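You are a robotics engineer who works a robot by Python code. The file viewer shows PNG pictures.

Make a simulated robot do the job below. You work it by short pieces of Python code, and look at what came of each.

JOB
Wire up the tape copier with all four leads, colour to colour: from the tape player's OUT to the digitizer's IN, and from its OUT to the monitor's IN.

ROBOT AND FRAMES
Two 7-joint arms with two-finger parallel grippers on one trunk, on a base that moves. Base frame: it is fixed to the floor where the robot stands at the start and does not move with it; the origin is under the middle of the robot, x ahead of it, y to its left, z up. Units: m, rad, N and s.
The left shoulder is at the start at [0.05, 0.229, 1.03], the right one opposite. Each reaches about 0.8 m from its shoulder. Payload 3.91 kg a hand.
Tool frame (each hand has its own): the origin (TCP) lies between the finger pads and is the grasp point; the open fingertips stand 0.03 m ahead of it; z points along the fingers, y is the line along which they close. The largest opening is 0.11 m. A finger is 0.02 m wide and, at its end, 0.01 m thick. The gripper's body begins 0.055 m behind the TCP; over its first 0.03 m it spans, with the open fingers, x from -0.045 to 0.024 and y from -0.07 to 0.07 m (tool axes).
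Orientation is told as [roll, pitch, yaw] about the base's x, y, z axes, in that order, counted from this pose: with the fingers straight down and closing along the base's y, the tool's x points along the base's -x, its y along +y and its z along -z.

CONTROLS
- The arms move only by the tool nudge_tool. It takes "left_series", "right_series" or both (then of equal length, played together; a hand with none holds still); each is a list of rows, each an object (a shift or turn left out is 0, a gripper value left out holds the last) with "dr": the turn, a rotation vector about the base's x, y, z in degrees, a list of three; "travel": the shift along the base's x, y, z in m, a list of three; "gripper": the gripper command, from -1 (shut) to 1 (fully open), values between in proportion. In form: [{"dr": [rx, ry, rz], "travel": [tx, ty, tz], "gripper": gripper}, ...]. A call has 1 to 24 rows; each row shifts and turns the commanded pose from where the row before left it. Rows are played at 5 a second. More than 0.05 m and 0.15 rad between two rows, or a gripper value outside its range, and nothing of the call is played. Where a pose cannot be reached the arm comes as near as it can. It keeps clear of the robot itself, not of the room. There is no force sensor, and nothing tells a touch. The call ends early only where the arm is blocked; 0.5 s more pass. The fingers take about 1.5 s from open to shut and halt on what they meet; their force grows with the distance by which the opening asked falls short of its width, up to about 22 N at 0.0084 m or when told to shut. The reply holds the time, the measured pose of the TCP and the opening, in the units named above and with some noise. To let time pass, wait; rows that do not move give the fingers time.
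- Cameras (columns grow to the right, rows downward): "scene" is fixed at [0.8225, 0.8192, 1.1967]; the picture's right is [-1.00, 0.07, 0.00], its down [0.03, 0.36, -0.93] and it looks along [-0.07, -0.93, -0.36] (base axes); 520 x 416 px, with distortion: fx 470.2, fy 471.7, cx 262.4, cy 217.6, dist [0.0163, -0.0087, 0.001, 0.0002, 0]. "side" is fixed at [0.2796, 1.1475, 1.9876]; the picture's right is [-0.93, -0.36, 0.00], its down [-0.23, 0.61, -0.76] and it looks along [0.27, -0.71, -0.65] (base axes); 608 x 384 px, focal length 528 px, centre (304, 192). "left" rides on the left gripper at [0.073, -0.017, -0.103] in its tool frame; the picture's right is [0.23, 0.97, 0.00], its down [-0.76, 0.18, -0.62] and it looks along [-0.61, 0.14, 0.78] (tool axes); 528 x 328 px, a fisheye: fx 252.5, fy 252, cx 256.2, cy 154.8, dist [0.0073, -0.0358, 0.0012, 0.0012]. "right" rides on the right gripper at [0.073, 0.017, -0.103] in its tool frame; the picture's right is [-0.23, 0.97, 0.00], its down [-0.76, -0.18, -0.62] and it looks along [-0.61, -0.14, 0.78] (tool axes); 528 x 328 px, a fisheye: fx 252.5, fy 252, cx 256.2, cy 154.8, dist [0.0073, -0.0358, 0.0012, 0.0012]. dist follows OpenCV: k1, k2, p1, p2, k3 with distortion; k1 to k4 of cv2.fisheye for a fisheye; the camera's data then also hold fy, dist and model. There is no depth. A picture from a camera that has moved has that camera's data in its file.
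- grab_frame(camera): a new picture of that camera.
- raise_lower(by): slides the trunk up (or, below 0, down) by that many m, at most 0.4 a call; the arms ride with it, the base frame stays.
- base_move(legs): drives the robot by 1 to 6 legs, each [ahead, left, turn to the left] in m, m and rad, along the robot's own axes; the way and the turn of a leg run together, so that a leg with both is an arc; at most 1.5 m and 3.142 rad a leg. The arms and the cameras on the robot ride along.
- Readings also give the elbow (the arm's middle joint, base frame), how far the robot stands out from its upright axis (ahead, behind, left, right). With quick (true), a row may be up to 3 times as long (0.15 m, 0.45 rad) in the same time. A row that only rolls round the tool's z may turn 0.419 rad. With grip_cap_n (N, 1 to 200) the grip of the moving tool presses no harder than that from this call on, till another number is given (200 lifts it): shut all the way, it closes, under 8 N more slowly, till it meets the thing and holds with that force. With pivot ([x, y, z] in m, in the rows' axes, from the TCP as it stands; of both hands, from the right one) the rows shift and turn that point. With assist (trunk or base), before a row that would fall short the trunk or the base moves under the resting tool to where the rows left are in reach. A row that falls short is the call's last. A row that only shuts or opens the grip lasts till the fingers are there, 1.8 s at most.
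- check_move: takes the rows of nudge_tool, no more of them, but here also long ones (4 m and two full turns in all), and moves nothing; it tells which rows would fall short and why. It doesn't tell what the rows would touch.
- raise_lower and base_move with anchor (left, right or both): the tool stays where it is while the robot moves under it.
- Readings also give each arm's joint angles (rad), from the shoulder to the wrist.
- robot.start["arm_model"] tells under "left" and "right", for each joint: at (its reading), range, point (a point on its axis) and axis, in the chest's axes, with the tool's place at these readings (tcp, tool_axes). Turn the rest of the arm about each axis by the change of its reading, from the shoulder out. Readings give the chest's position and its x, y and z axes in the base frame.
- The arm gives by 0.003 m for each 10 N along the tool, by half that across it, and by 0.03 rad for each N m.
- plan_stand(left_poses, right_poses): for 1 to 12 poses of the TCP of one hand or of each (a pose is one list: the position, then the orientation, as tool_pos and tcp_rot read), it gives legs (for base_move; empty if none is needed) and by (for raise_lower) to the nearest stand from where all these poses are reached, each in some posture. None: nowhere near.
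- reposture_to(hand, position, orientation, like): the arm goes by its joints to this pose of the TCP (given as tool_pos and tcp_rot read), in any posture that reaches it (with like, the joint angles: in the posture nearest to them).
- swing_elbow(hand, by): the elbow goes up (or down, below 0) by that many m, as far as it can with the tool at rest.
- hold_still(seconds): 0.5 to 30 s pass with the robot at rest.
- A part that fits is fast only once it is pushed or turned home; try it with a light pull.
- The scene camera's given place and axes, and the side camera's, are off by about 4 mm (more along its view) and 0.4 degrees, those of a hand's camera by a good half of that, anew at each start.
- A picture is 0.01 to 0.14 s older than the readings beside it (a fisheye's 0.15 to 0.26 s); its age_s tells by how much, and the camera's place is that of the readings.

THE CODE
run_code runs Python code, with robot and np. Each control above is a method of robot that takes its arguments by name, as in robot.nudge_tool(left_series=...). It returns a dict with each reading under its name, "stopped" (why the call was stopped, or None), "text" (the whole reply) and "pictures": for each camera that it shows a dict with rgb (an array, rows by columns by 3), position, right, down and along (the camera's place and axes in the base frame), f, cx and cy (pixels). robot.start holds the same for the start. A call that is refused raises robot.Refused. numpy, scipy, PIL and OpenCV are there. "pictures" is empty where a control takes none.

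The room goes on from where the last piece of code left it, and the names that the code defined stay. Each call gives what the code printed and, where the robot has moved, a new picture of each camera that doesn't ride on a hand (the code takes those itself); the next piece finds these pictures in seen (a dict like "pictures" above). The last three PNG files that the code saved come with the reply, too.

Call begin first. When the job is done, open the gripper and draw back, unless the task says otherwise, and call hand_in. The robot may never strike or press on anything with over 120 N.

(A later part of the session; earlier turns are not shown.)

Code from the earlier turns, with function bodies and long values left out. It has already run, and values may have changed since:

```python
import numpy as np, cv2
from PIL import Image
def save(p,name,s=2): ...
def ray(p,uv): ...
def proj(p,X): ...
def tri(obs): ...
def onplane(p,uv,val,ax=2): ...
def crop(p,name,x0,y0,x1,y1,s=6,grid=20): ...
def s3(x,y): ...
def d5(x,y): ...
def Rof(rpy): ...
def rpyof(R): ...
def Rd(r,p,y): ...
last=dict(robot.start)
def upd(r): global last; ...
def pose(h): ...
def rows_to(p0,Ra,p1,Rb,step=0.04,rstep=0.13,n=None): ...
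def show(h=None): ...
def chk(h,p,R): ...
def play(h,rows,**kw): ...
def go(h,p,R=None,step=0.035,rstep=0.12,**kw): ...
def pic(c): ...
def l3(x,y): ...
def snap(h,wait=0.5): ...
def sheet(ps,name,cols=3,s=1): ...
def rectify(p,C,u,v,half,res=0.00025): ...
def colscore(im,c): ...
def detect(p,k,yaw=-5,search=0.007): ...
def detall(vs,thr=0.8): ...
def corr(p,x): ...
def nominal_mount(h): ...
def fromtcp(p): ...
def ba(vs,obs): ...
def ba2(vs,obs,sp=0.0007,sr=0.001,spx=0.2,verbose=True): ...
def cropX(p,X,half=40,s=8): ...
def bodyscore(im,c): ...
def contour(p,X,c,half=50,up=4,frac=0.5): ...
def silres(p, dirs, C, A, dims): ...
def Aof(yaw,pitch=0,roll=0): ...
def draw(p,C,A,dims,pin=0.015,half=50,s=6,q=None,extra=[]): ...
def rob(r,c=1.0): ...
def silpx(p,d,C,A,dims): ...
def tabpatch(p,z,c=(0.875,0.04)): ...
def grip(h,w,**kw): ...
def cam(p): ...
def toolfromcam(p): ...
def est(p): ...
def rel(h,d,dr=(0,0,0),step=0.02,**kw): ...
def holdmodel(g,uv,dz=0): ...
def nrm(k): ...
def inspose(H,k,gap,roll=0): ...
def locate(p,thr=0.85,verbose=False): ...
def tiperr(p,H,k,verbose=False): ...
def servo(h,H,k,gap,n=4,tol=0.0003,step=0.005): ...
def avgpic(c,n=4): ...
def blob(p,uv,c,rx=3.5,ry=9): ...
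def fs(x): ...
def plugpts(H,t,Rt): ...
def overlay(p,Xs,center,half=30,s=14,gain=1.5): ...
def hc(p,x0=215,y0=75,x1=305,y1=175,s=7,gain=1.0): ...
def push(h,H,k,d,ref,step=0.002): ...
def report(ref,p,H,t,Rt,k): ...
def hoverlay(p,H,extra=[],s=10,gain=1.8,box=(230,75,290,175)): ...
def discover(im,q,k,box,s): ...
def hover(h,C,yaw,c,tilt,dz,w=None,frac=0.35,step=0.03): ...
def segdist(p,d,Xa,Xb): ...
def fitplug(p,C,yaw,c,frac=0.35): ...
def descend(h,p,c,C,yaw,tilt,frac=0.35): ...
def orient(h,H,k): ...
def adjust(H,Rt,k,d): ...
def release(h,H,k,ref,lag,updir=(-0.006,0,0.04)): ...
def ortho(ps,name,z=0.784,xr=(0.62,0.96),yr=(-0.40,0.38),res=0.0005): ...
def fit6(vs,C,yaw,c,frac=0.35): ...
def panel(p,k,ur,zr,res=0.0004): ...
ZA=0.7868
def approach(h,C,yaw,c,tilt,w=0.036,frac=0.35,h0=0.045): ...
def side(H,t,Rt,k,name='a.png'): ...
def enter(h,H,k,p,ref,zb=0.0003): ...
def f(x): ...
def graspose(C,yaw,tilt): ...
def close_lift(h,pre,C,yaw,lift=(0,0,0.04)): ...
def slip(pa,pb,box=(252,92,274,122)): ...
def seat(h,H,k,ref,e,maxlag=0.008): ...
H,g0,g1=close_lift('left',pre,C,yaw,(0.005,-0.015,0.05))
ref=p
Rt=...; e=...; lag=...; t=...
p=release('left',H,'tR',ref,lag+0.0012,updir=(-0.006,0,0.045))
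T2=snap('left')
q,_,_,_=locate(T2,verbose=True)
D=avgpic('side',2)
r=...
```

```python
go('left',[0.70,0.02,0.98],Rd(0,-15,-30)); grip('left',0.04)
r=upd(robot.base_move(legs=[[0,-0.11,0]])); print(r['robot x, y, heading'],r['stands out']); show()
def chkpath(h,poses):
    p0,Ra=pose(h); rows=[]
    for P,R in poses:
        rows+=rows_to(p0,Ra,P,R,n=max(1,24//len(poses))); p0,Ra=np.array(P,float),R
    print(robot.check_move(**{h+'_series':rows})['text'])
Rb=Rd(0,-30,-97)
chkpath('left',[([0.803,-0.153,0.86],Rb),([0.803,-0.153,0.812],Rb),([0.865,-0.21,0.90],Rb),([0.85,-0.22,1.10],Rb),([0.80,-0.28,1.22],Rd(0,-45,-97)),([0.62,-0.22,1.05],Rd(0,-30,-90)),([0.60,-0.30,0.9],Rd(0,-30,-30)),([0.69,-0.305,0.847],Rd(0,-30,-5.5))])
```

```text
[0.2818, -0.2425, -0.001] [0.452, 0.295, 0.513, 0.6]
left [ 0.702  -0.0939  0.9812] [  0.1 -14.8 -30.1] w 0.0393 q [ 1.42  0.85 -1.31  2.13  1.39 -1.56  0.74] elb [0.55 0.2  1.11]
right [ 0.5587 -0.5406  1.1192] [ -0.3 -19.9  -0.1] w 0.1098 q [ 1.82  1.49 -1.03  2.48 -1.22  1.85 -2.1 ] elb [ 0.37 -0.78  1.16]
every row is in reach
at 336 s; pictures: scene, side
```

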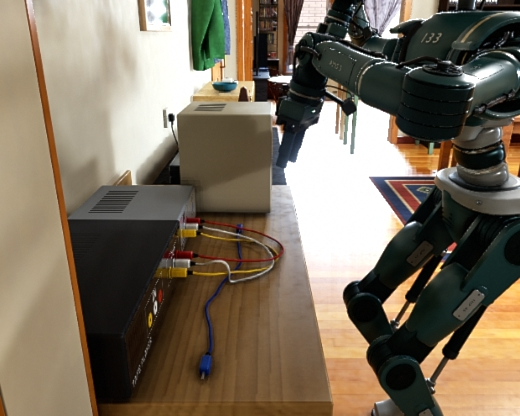

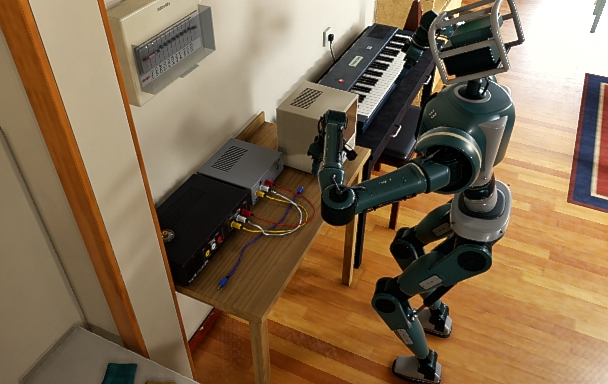

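```python
GP={'clear':0.001,'back':-0.0008}
go('left',[0.79,-0.14,0.90],Rd(0,-30,-90))
pre,C,yaw=approach('left',np.array([0.803,-0.1661,ZA]),np.radians(-97.1),'B',30,w=0.036,h0=0.04)
crop(avgpic('scene',2),'c.png',170,140,320,290,6)
```

```text
n 1 plug [ 0.8032 -0.1619  0.7868] -95.1 tool [ 0.807  -0.1522  0.8509] reading z 0.8522 0.851 in tool [ 0.0233 -0.0023  0.0606]
n 1 plug [ 0.8032 -0.1613  0.7868] -94.3 tool [ 0.8039 -0.1487  0.8249] reading z 0.8274 0.8265 in tool [0.008  0.0005 0.0393]
n 0 plug [ 0.8028 -0.1611  0.7868] -94.1 tool [ 0.8044 -0.1487  0.8096] reading z 0.8103 0.8096 in tool [ 0.0006 -0.0004  0.026 ]
at 344 s; pictures: scene, side, b.png, l.png, c.png
```

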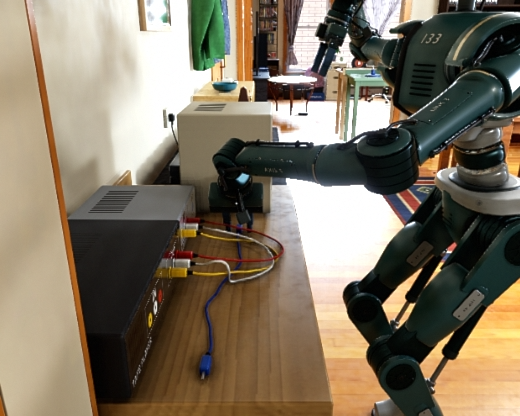

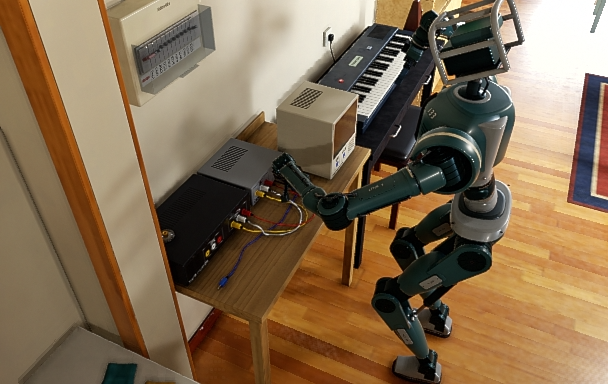

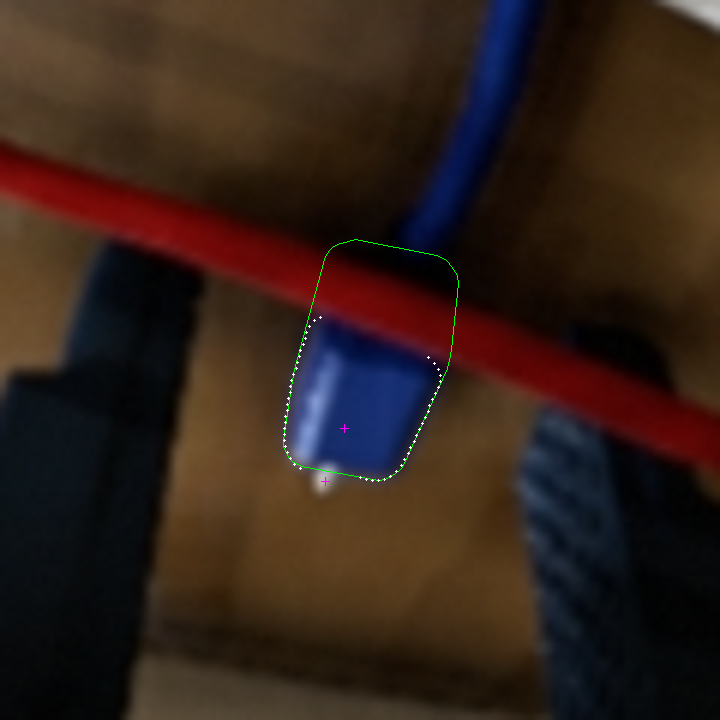

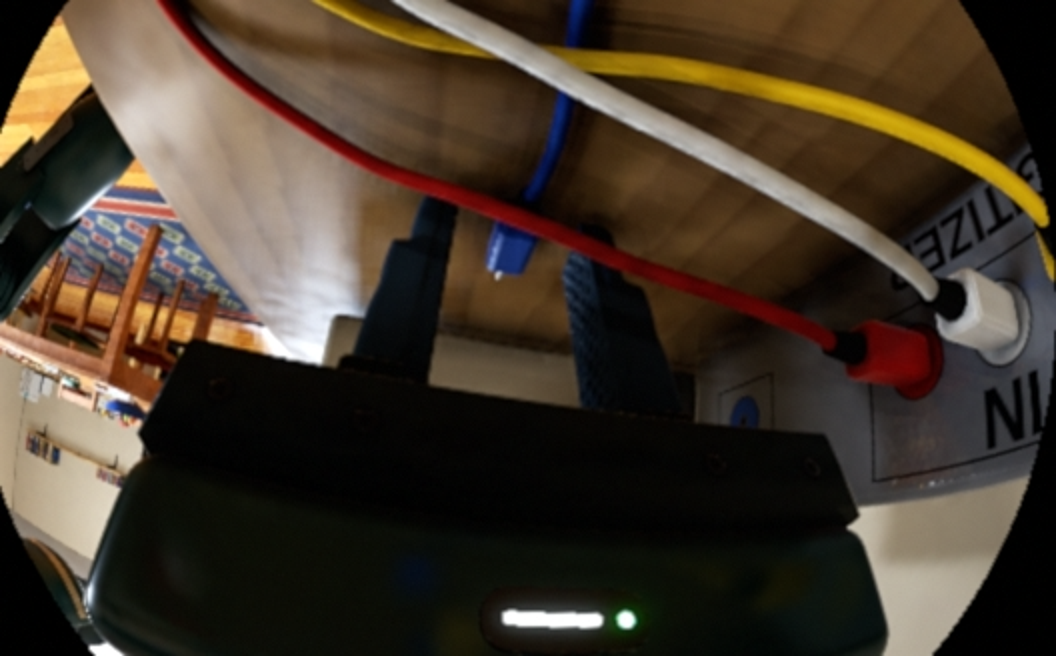

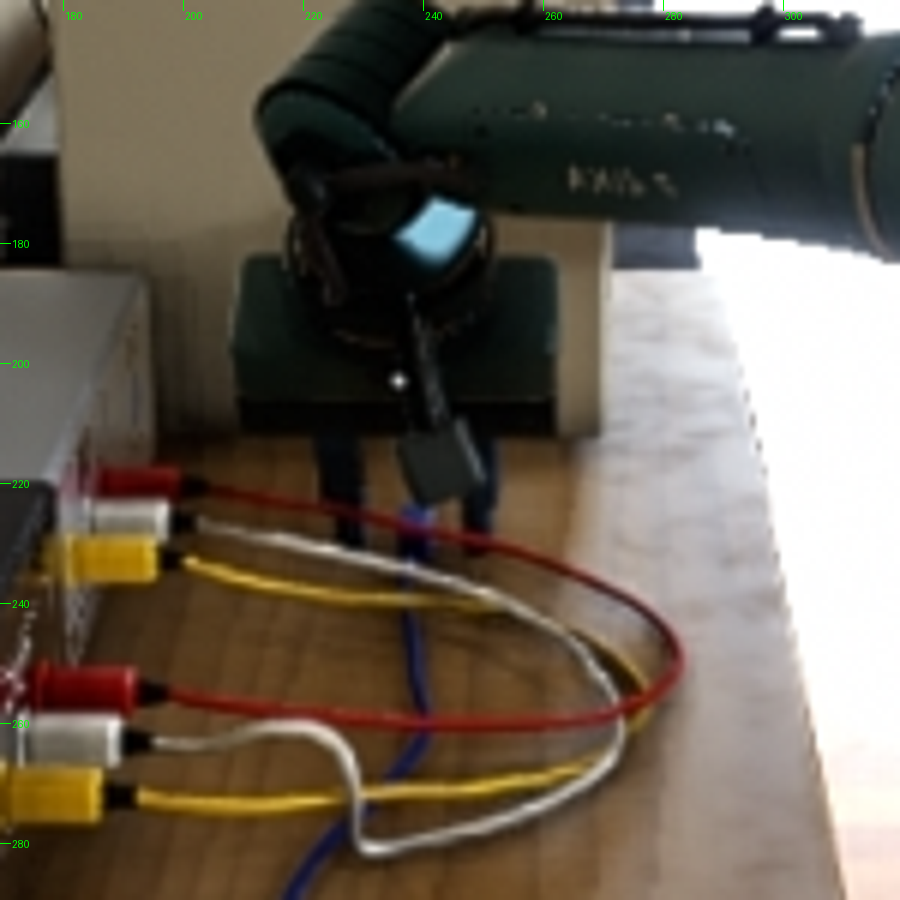

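```python
H,g0,g1=close_lift('left',pre,C,yaw,(0.005,-0.035,0.02))
HB=H
go('left',[0.825,-0.205,0.86],Rd(0,-30,-97),step=0.01)
go('left',[0.865,-0.215,0.91],Rd(0,-30,-97),step=0.01)
show('left'); crop(avgpic('scene',2),'c.png',150,150,330,390,5)
```

```text
{'tip': array([-0.0248,  0.0002,  0.0418]), 'ax': array([-0.8661, -0.    ,  0.4998])} w 0.012 0.012 slip (-3.0, 4.0, 0.4)
left [ 0.8633 -0.2173  0.91  ] [  0.1 -29.9 -97.3] w 0.012 q [ 1.31  0.27 -1.26  1.    1.68 -1.35 -1.05] elb [0.63 0.05 1.07]
at 350 s; pictures: scene, side, b.png, c.png
```

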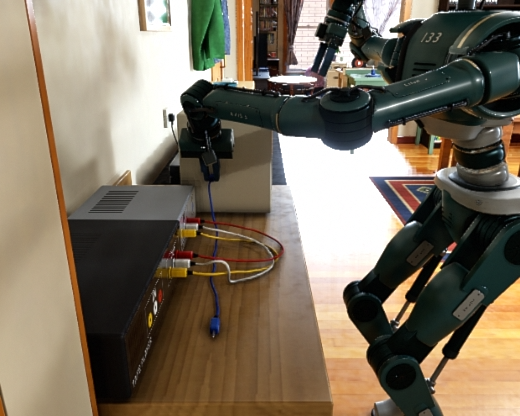

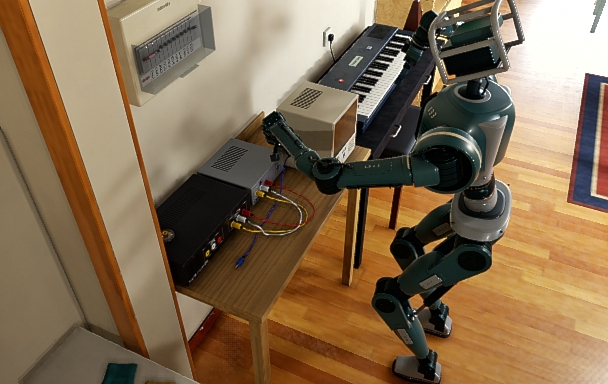

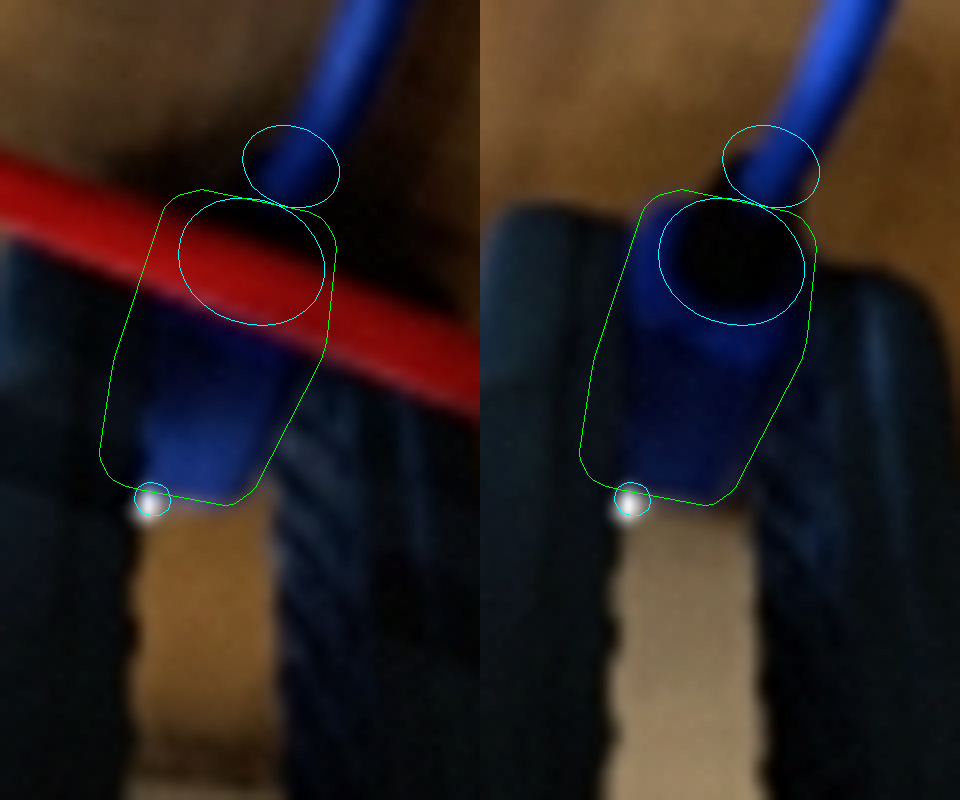

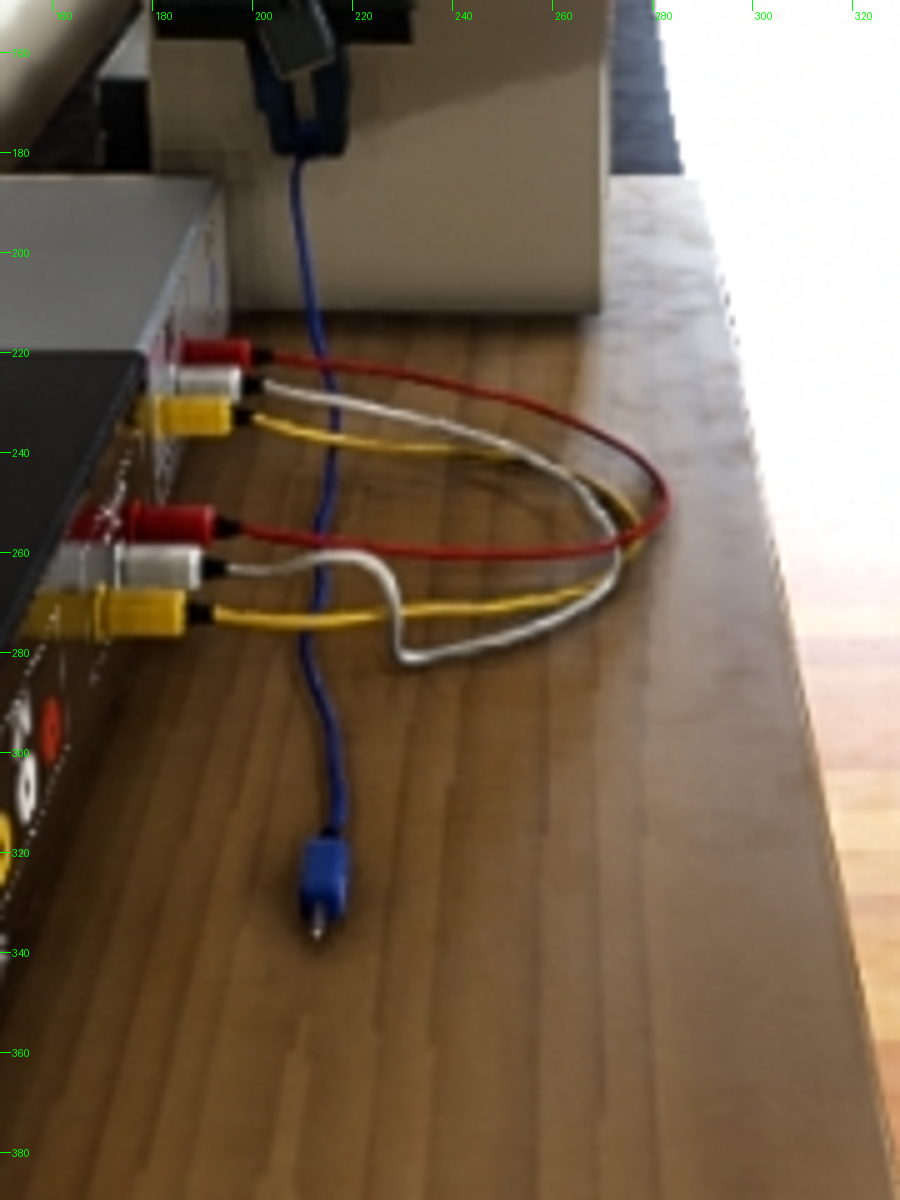

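```python
go('left',[0.862,-0.222,0.99],Rd(0,-45,-97),step=0.008)
a=avgpic('scene',1)
go('left',[0.858,-0.225,1.07],Rd(0,-55,-97),step=0.008)
b=avgpic('scene',1); show('left')
Image.fromarray(np.hstack([hc(a,150,90,300,330,5),hc(b,150,90,300,330,5)])).save('c.png')
```

```text
ERR left [0.0028 0.0023 0.0021] 0.005208630347390507
left [ 0.8574 -0.2241  1.07  ] [ -0.2 -55.3 -96.7] w 0.012 q [ 1.36  0.34 -0.97  1.06  1.96 -1.41 -1.01] elb [0.63 0.07 1.08]
at 355 s; pictures: scene, side, c.png
```

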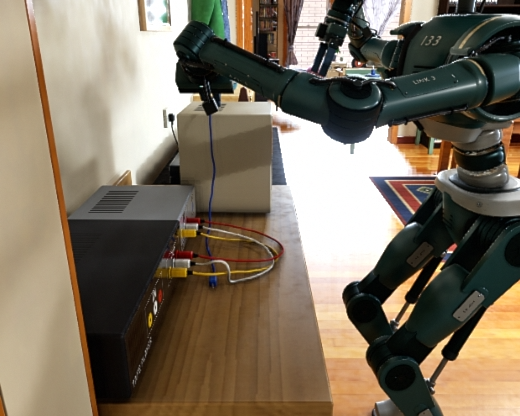

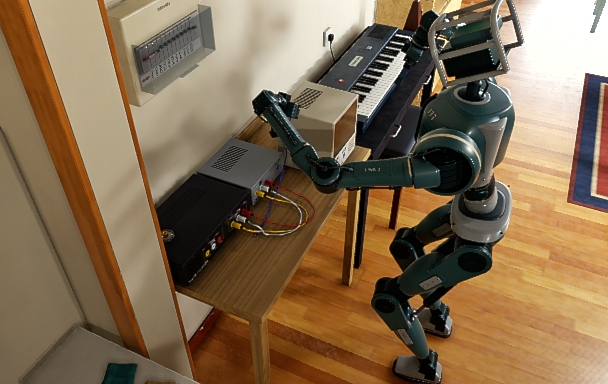

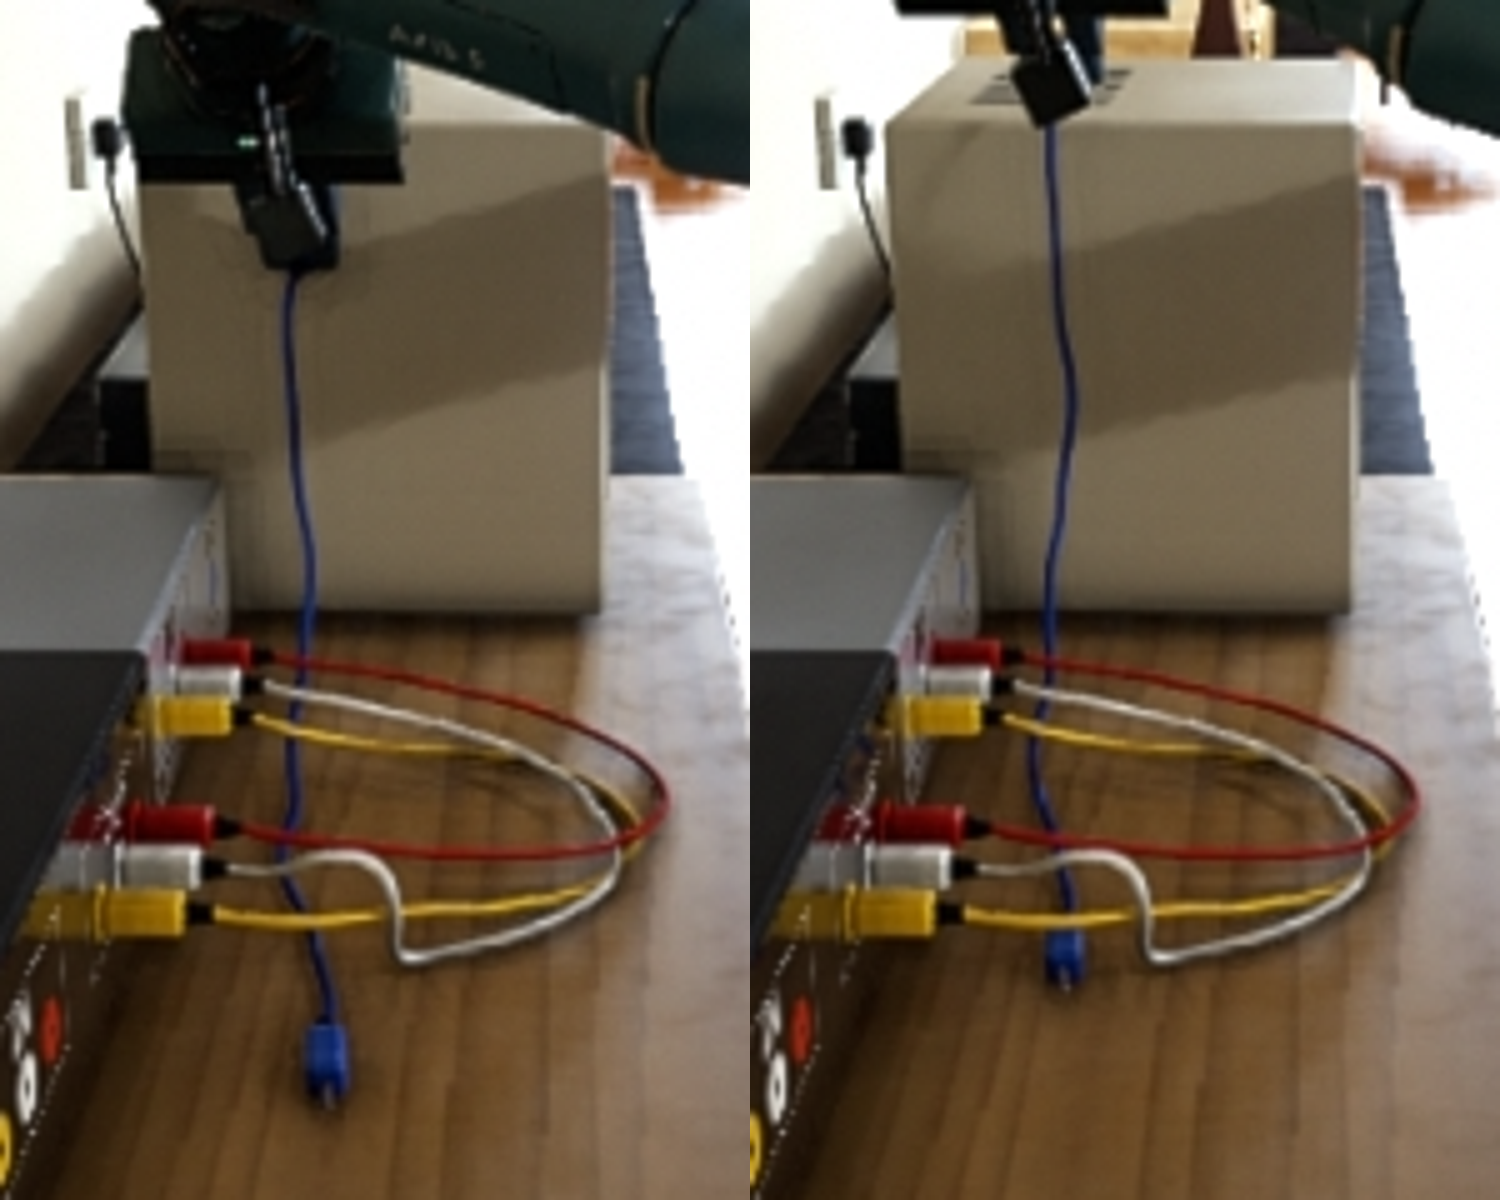

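```python
r=upd(robot.raise_lower(by=0.05)); r=upd(robot.raise_lower(by=0.05))
a=avgpic('scene',1)
go('left',[0.852,-0.275,1.21],Rd(0,-60,-97),step=0.008)
b=avgpic('scene',1); show('left'); print(last['trunk travel left (down, up)'])
Image.fromarray(np.hstack([hc(a,150,90,300,330,5),hc(b,150,90,300,330,5)])).save('c.png')
```

```text
left [ 0.8518 -0.2744  1.2118] [  0.2 -59.8 -97. ] w 0.012 q [ 1.42  0.24 -0.96  1.02  1.98 -1.36 -0.95] elb [0.64 0.04 1.2 ]
[-0.454, 0.049]
at 360 s; pictures: scene, side, c.png
```

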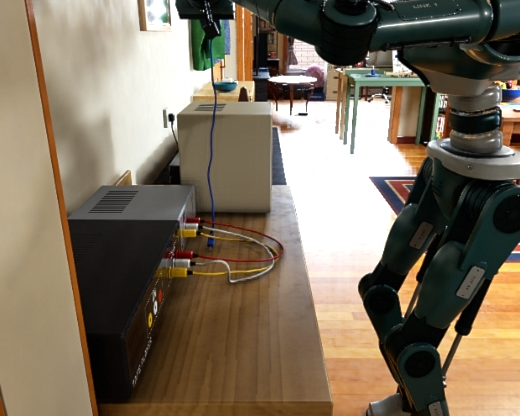

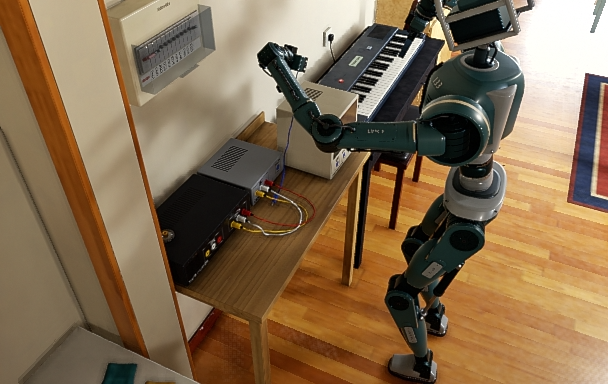

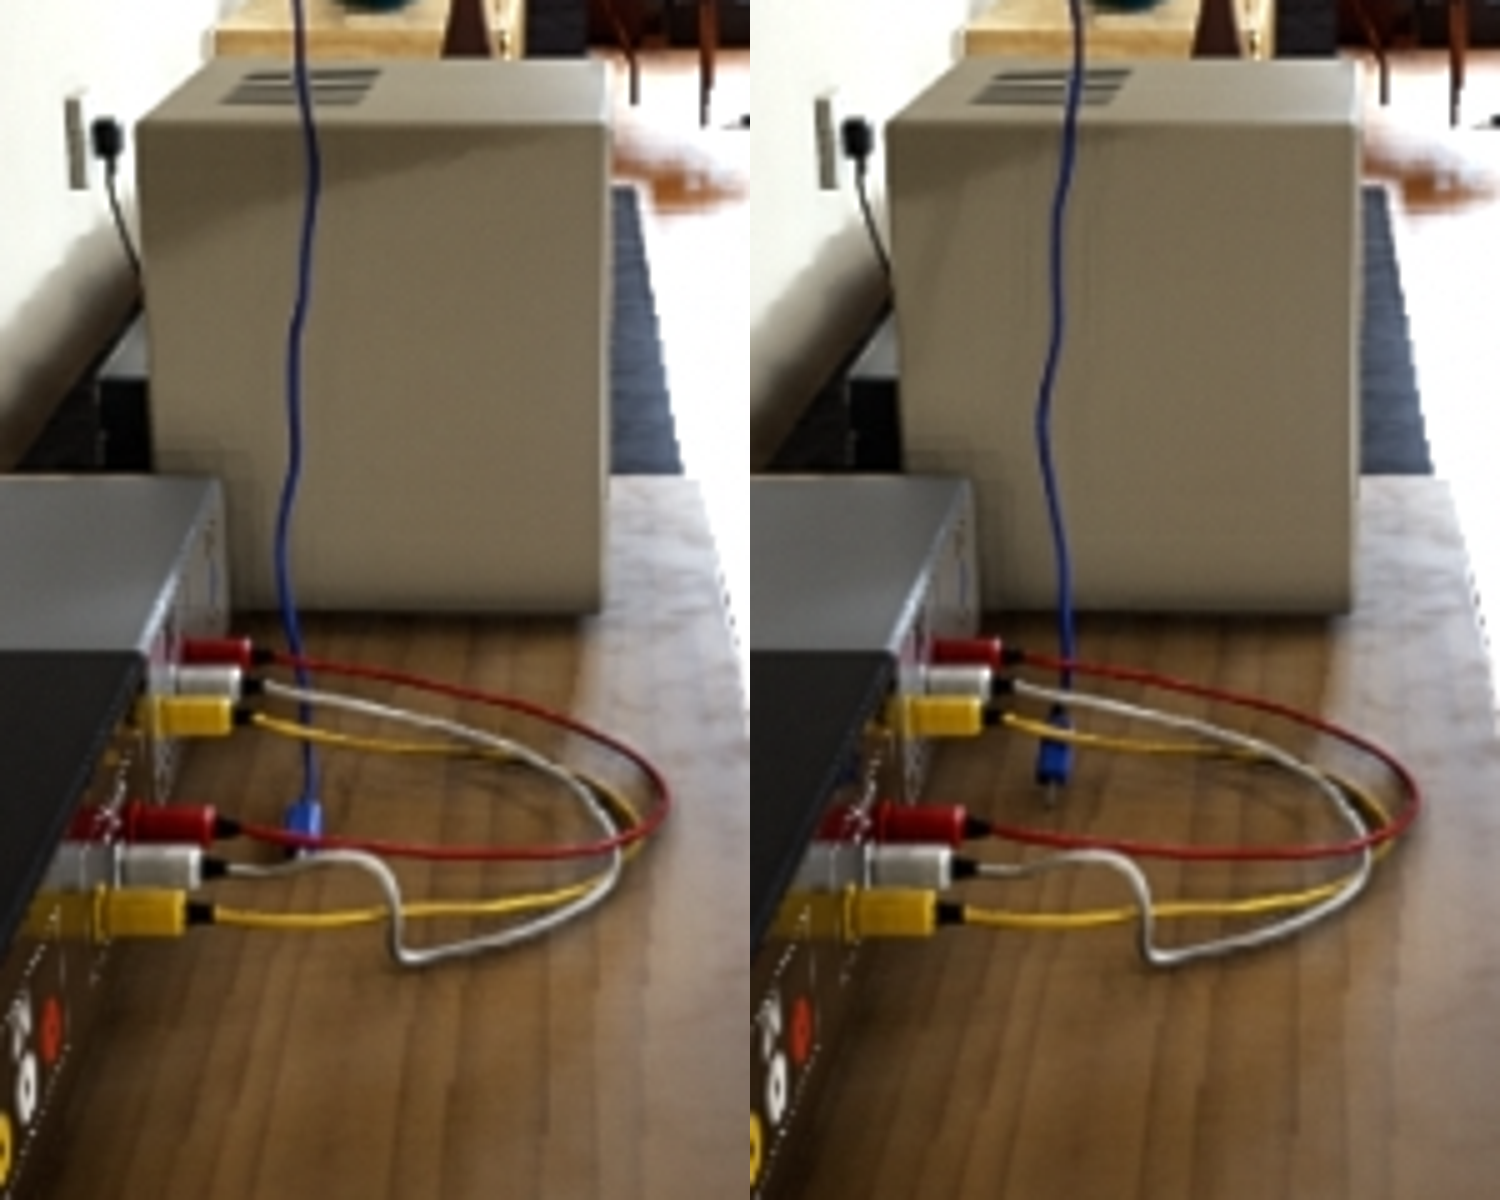

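```python
go('left',[0.845,-0.30,1.24],Rd(0,-60,-97),step=0.006)
a=avgpic('scene',1)
go('left',[0.84,-0.315,1.26],Rd(0,-60,-97),step=0.005)
upd(robot.hold_still(seconds=1.5))
b=avgpic('scene',1); show('left')
Image.fromarray(np.hstack([hc(a,150,130,300,300,5),hc(b,150,130,300,300,5)])).save('c.png')
crop(avgpic('side',2),'a.png',230,60,350,240,6)
```

```text
left [ 0.8421 -0.3154  1.2598] [  0.2 -60.1 -97.4] w 0.012 q [ 1.52  0.14 -0.97  0.97  1.99 -1.35 -0.87] elb [0.64 0.01 1.23]
at 365 s; pictures: scene, side, c.png, a.png
```

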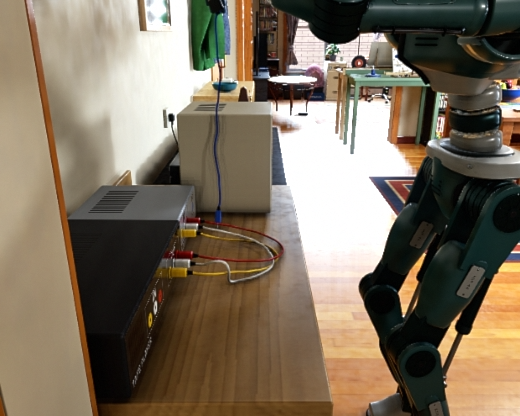

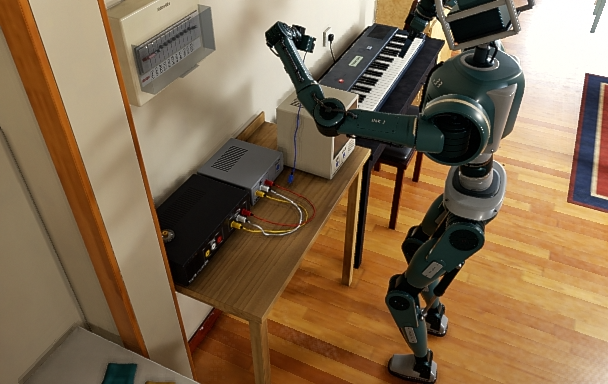

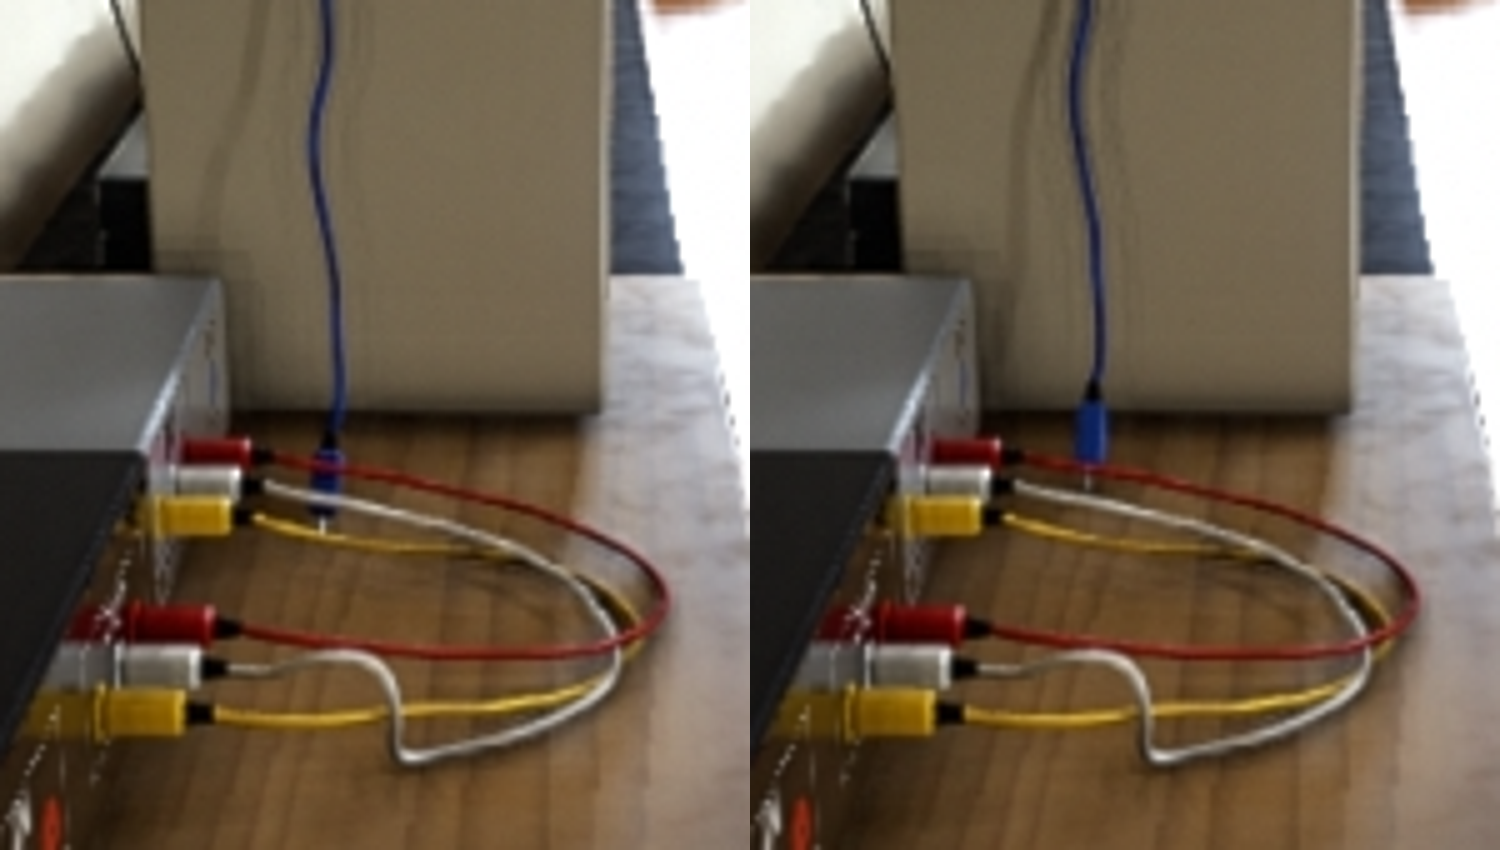

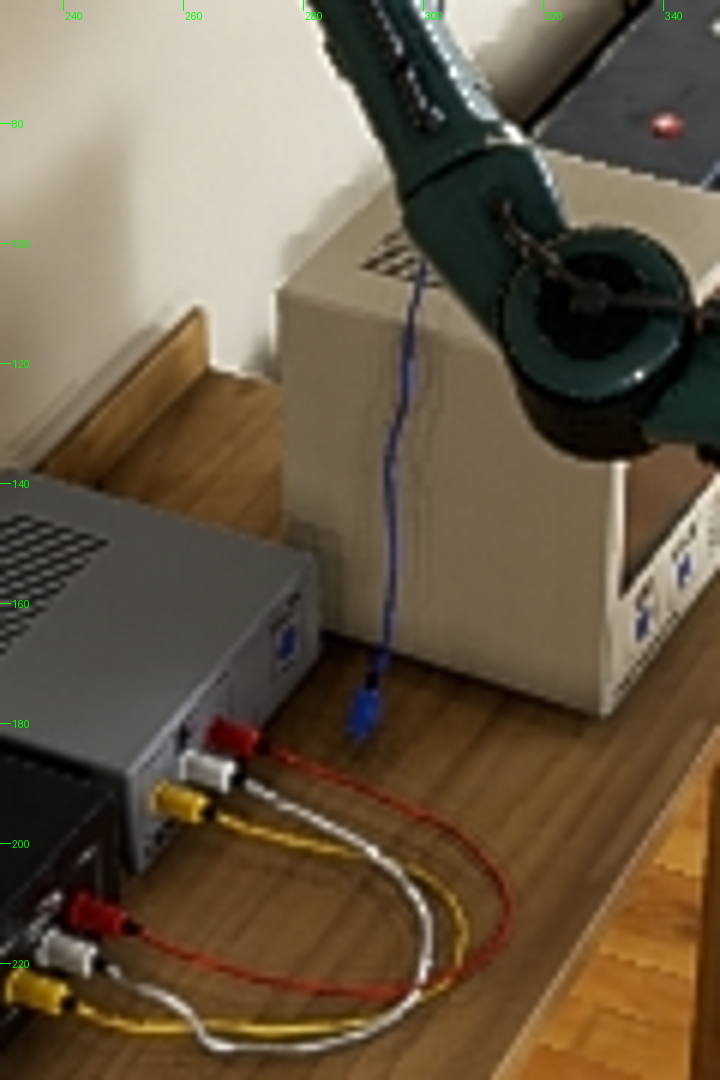

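```python
path=[([0.79,-0.255,1.24],Rd(0,-55,-105)),([0.70,-0.235,1.185],Rd(0,-50,-115)),([0.62,-0.235,1.08],Rd(0,-40,-115)),([0.59,-0.26,0.96],Rd(0,-30,-90)),([0.62,-0.30,0.88],Rd(0,-30,-35)),([0.665,-0.304,0.85],Rd(0,-30,-5.5))]
chkpath('left',path)
ims=[]
for P,R in path[:3]:
    go('left',P,R,step=0.012,rstep=0.08); ims.append(hc(pic('side'),240,60,400,240,3))
show('left'); Image.fromarray(np.hstack(ims)).save('a.png'); crop(avgpic('scene',2),'c.png',170,60,400,260,5)
```

```text
every row is in reach
left [ 0.6192 -0.235   1.0798] [  -0.1  -40.3 -114.8] w 0.012 q [ 1.16  0.61 -1.13  2.04  1.78 -1.33 -0.66] elb [0.58 0.15 1.14]
at 373 s; pictures: scene, side, a.png, c.png
```

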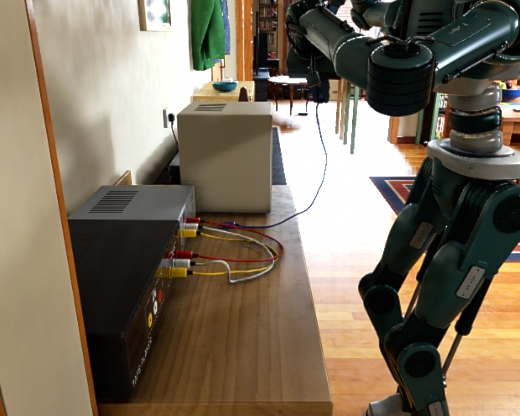

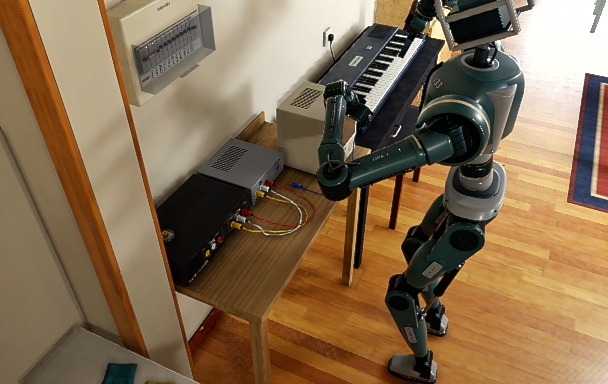

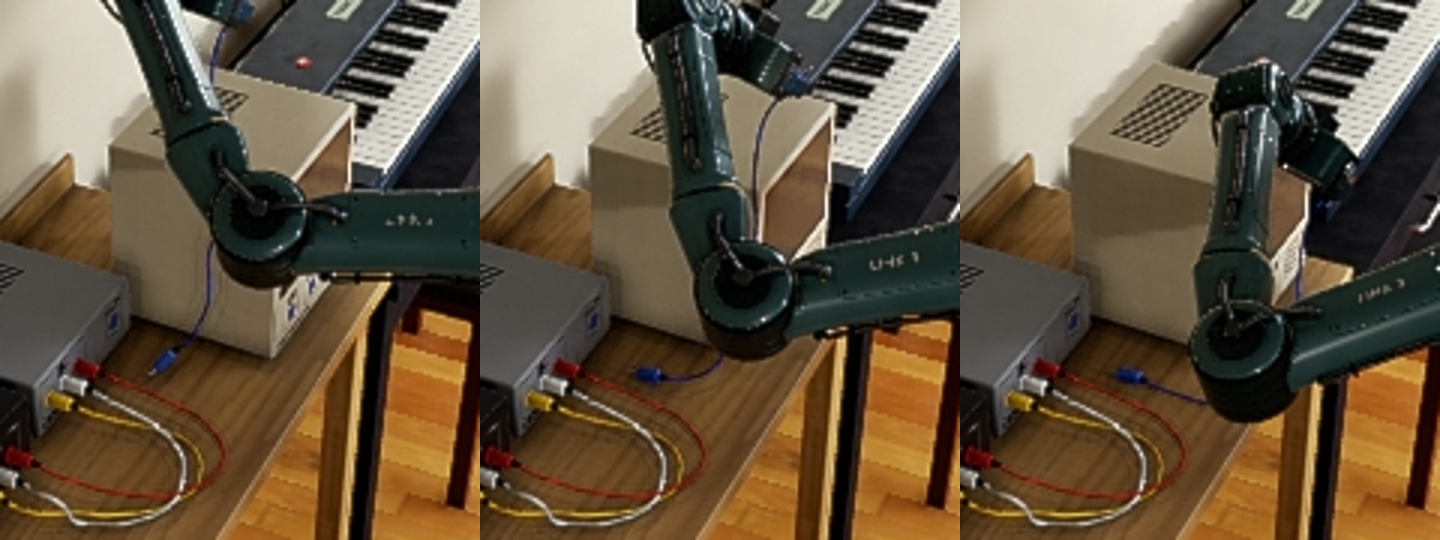

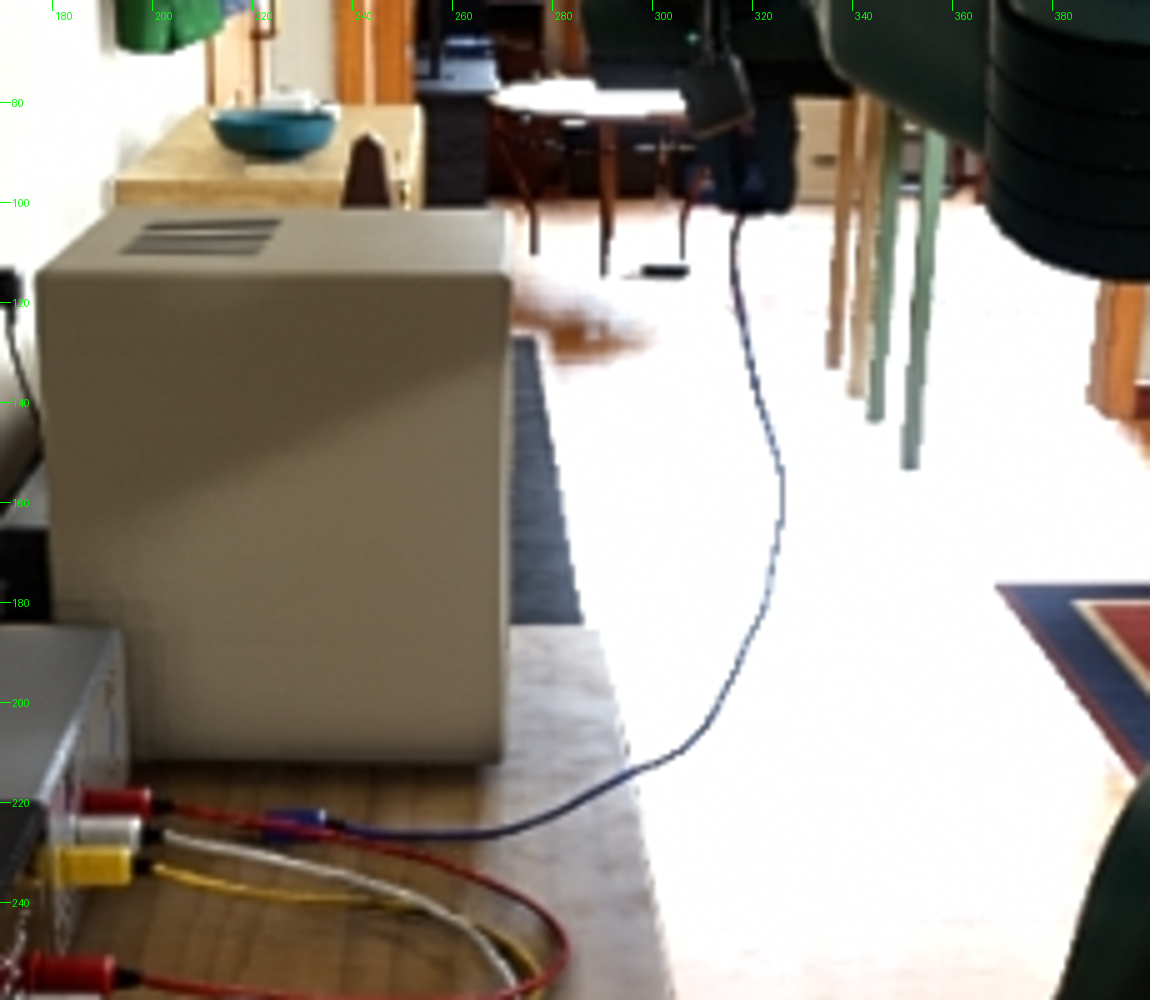

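```python
ims=[]
for P,R in [([0.615,-0.26,0.97],Rd(0,-30,-85)),([0.635,-0.295,0.90],Rd(0,-30,-40))]:
    go('left',P,R,step=0.01,rstep=0.07); ims.append(hc(pic('scene'),170,100,400,290,3))
show('left'); Image.fromarray(np.hstack(ims)).save('a.png'); crop(avgpic('side',2),'c.png',240,100,420,260,6)
```

```text
left [ 0.6361 -0.2958  0.8994] [  0.1 -30.1 -40.2] w 0.012 q [ 0.79  0.31 -1.43  2.01  0.44 -1.41  0.87] elb [0.55 0.06 1.02]
at 378 s; pictures: scene, side, a.png, c.png
```

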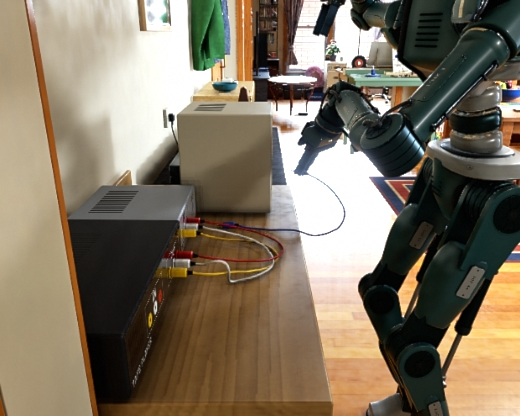

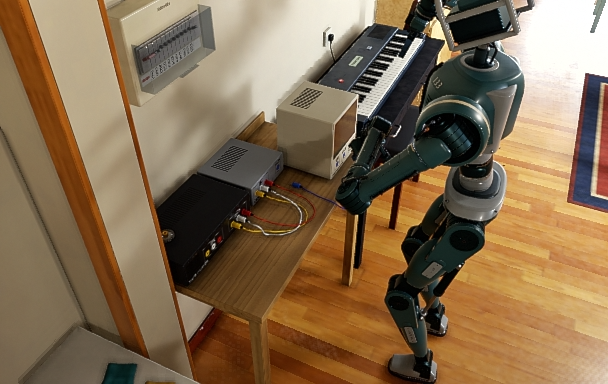

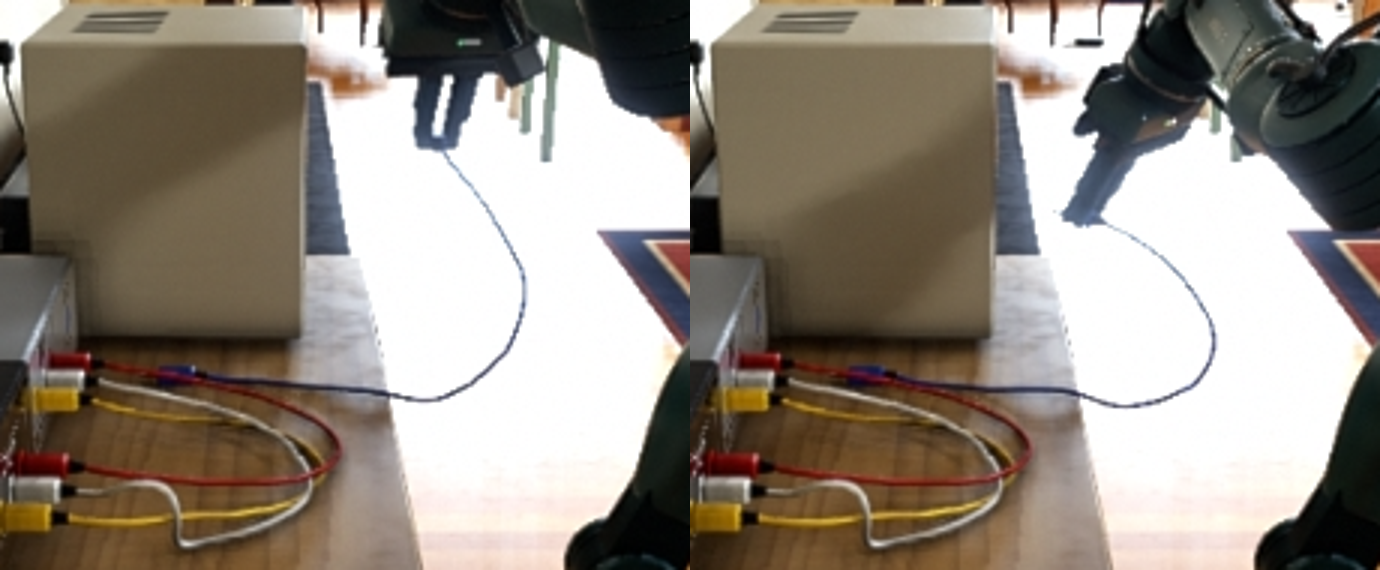

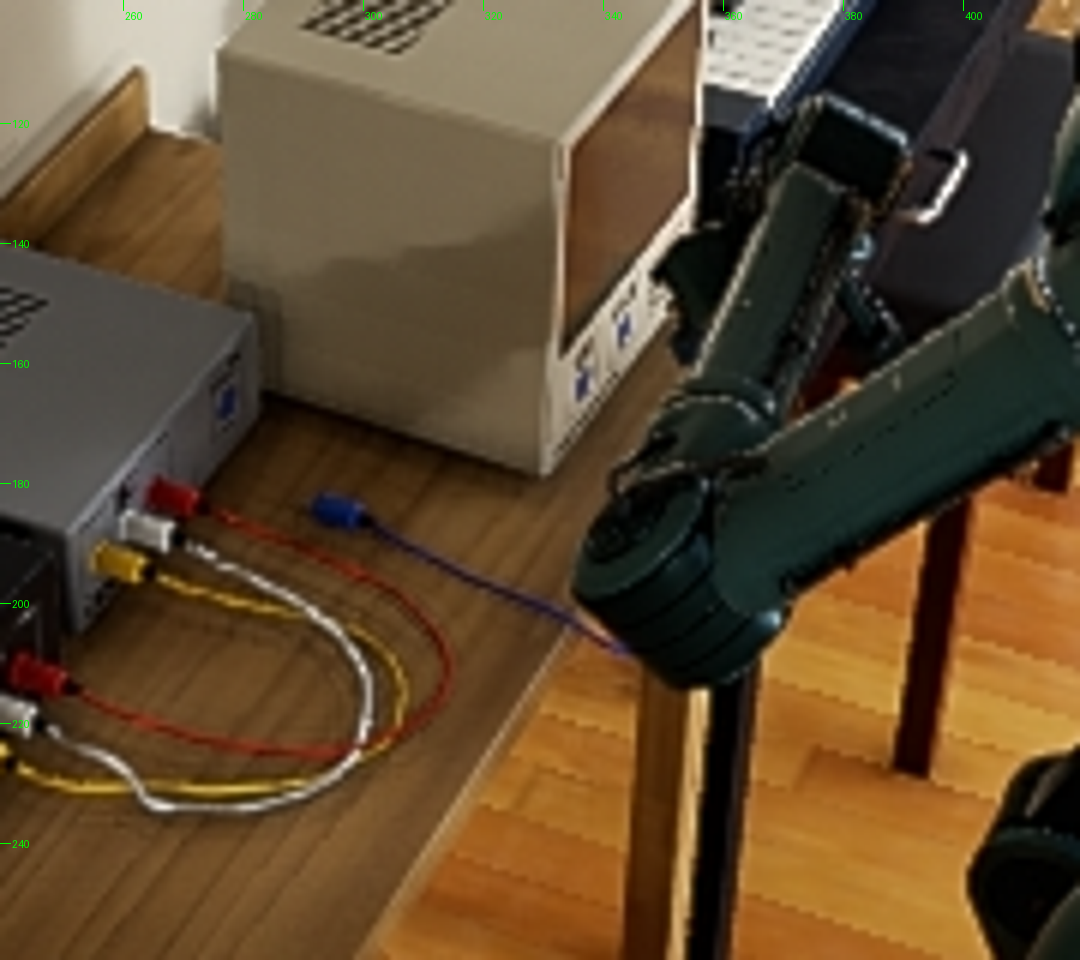

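```python
P,R=inspose(H,'mB',0.022); print(P,np.degrees(rpyof(R)))
go('left',P,R,step=0.01,rstep=0.07)
orient('left',H,'mB')
p,q,t,Rt=servo('left',H,'mB',0.006,n=3,tol=0.0005); ref=p
sc=side(H,t,Rt,'mB'); print(slip(g1,p)); save(p,'l.png',2); show('left')
pa=dict(p); pa['rgb']=avgpic('left',6)['rgb']; box=(230,75,290,175)
Image.fromarray(np.hstack([hoverlay(g1,H,s=8,gain=1.6),discover(hoverlay(pa,H,s=8,gain=1.6),q,'mB',box,8)])).save('b.png')
```

```text
[ 0.6533 -0.3026  0.8475] [ -0.     -29.9844  -5.56  ]
tip (in,left,up) mm [-24.97   1.9    1.18] axis yaw/pitch deg [-0.02 -0.37] n 1
['oB'] shift mm [-0.0764  0.6268 -0.6704] deg [0.0052 0.0072 0.0061] res 0.008597977009479875
tip (in,left,up) mm [-24.98   1.95   1.08] axis yaw/pitch deg [-0.03 -0.37] n 1
tip (in,left,up) mm [-2.6  -0.01 -2.01] axis yaw/pitch deg [-0.07 -0.34] n 1
tip (in,left,up) mm [-7.87 -0.03 -0.08] axis yaw/pitch deg [ 0.08 -0.29] n 1
tip (in,left,up) mm [-4.5  -0.13  0.07] axis yaw/pitch deg [ 0.07 -0.28] n 1
(0.2, -0.2, 0.82)
left [ 0.6693 -0.3041  0.8471] [ -0.1 -29.7  -5.5] w 0.012 q [ 0.66  0.1  -1.39  1.7   0.17 -1.57  1.32] elb [0.53 0.   0.99]
at 385 s; pictures: scene, side, a.png, l.png, b.png
```

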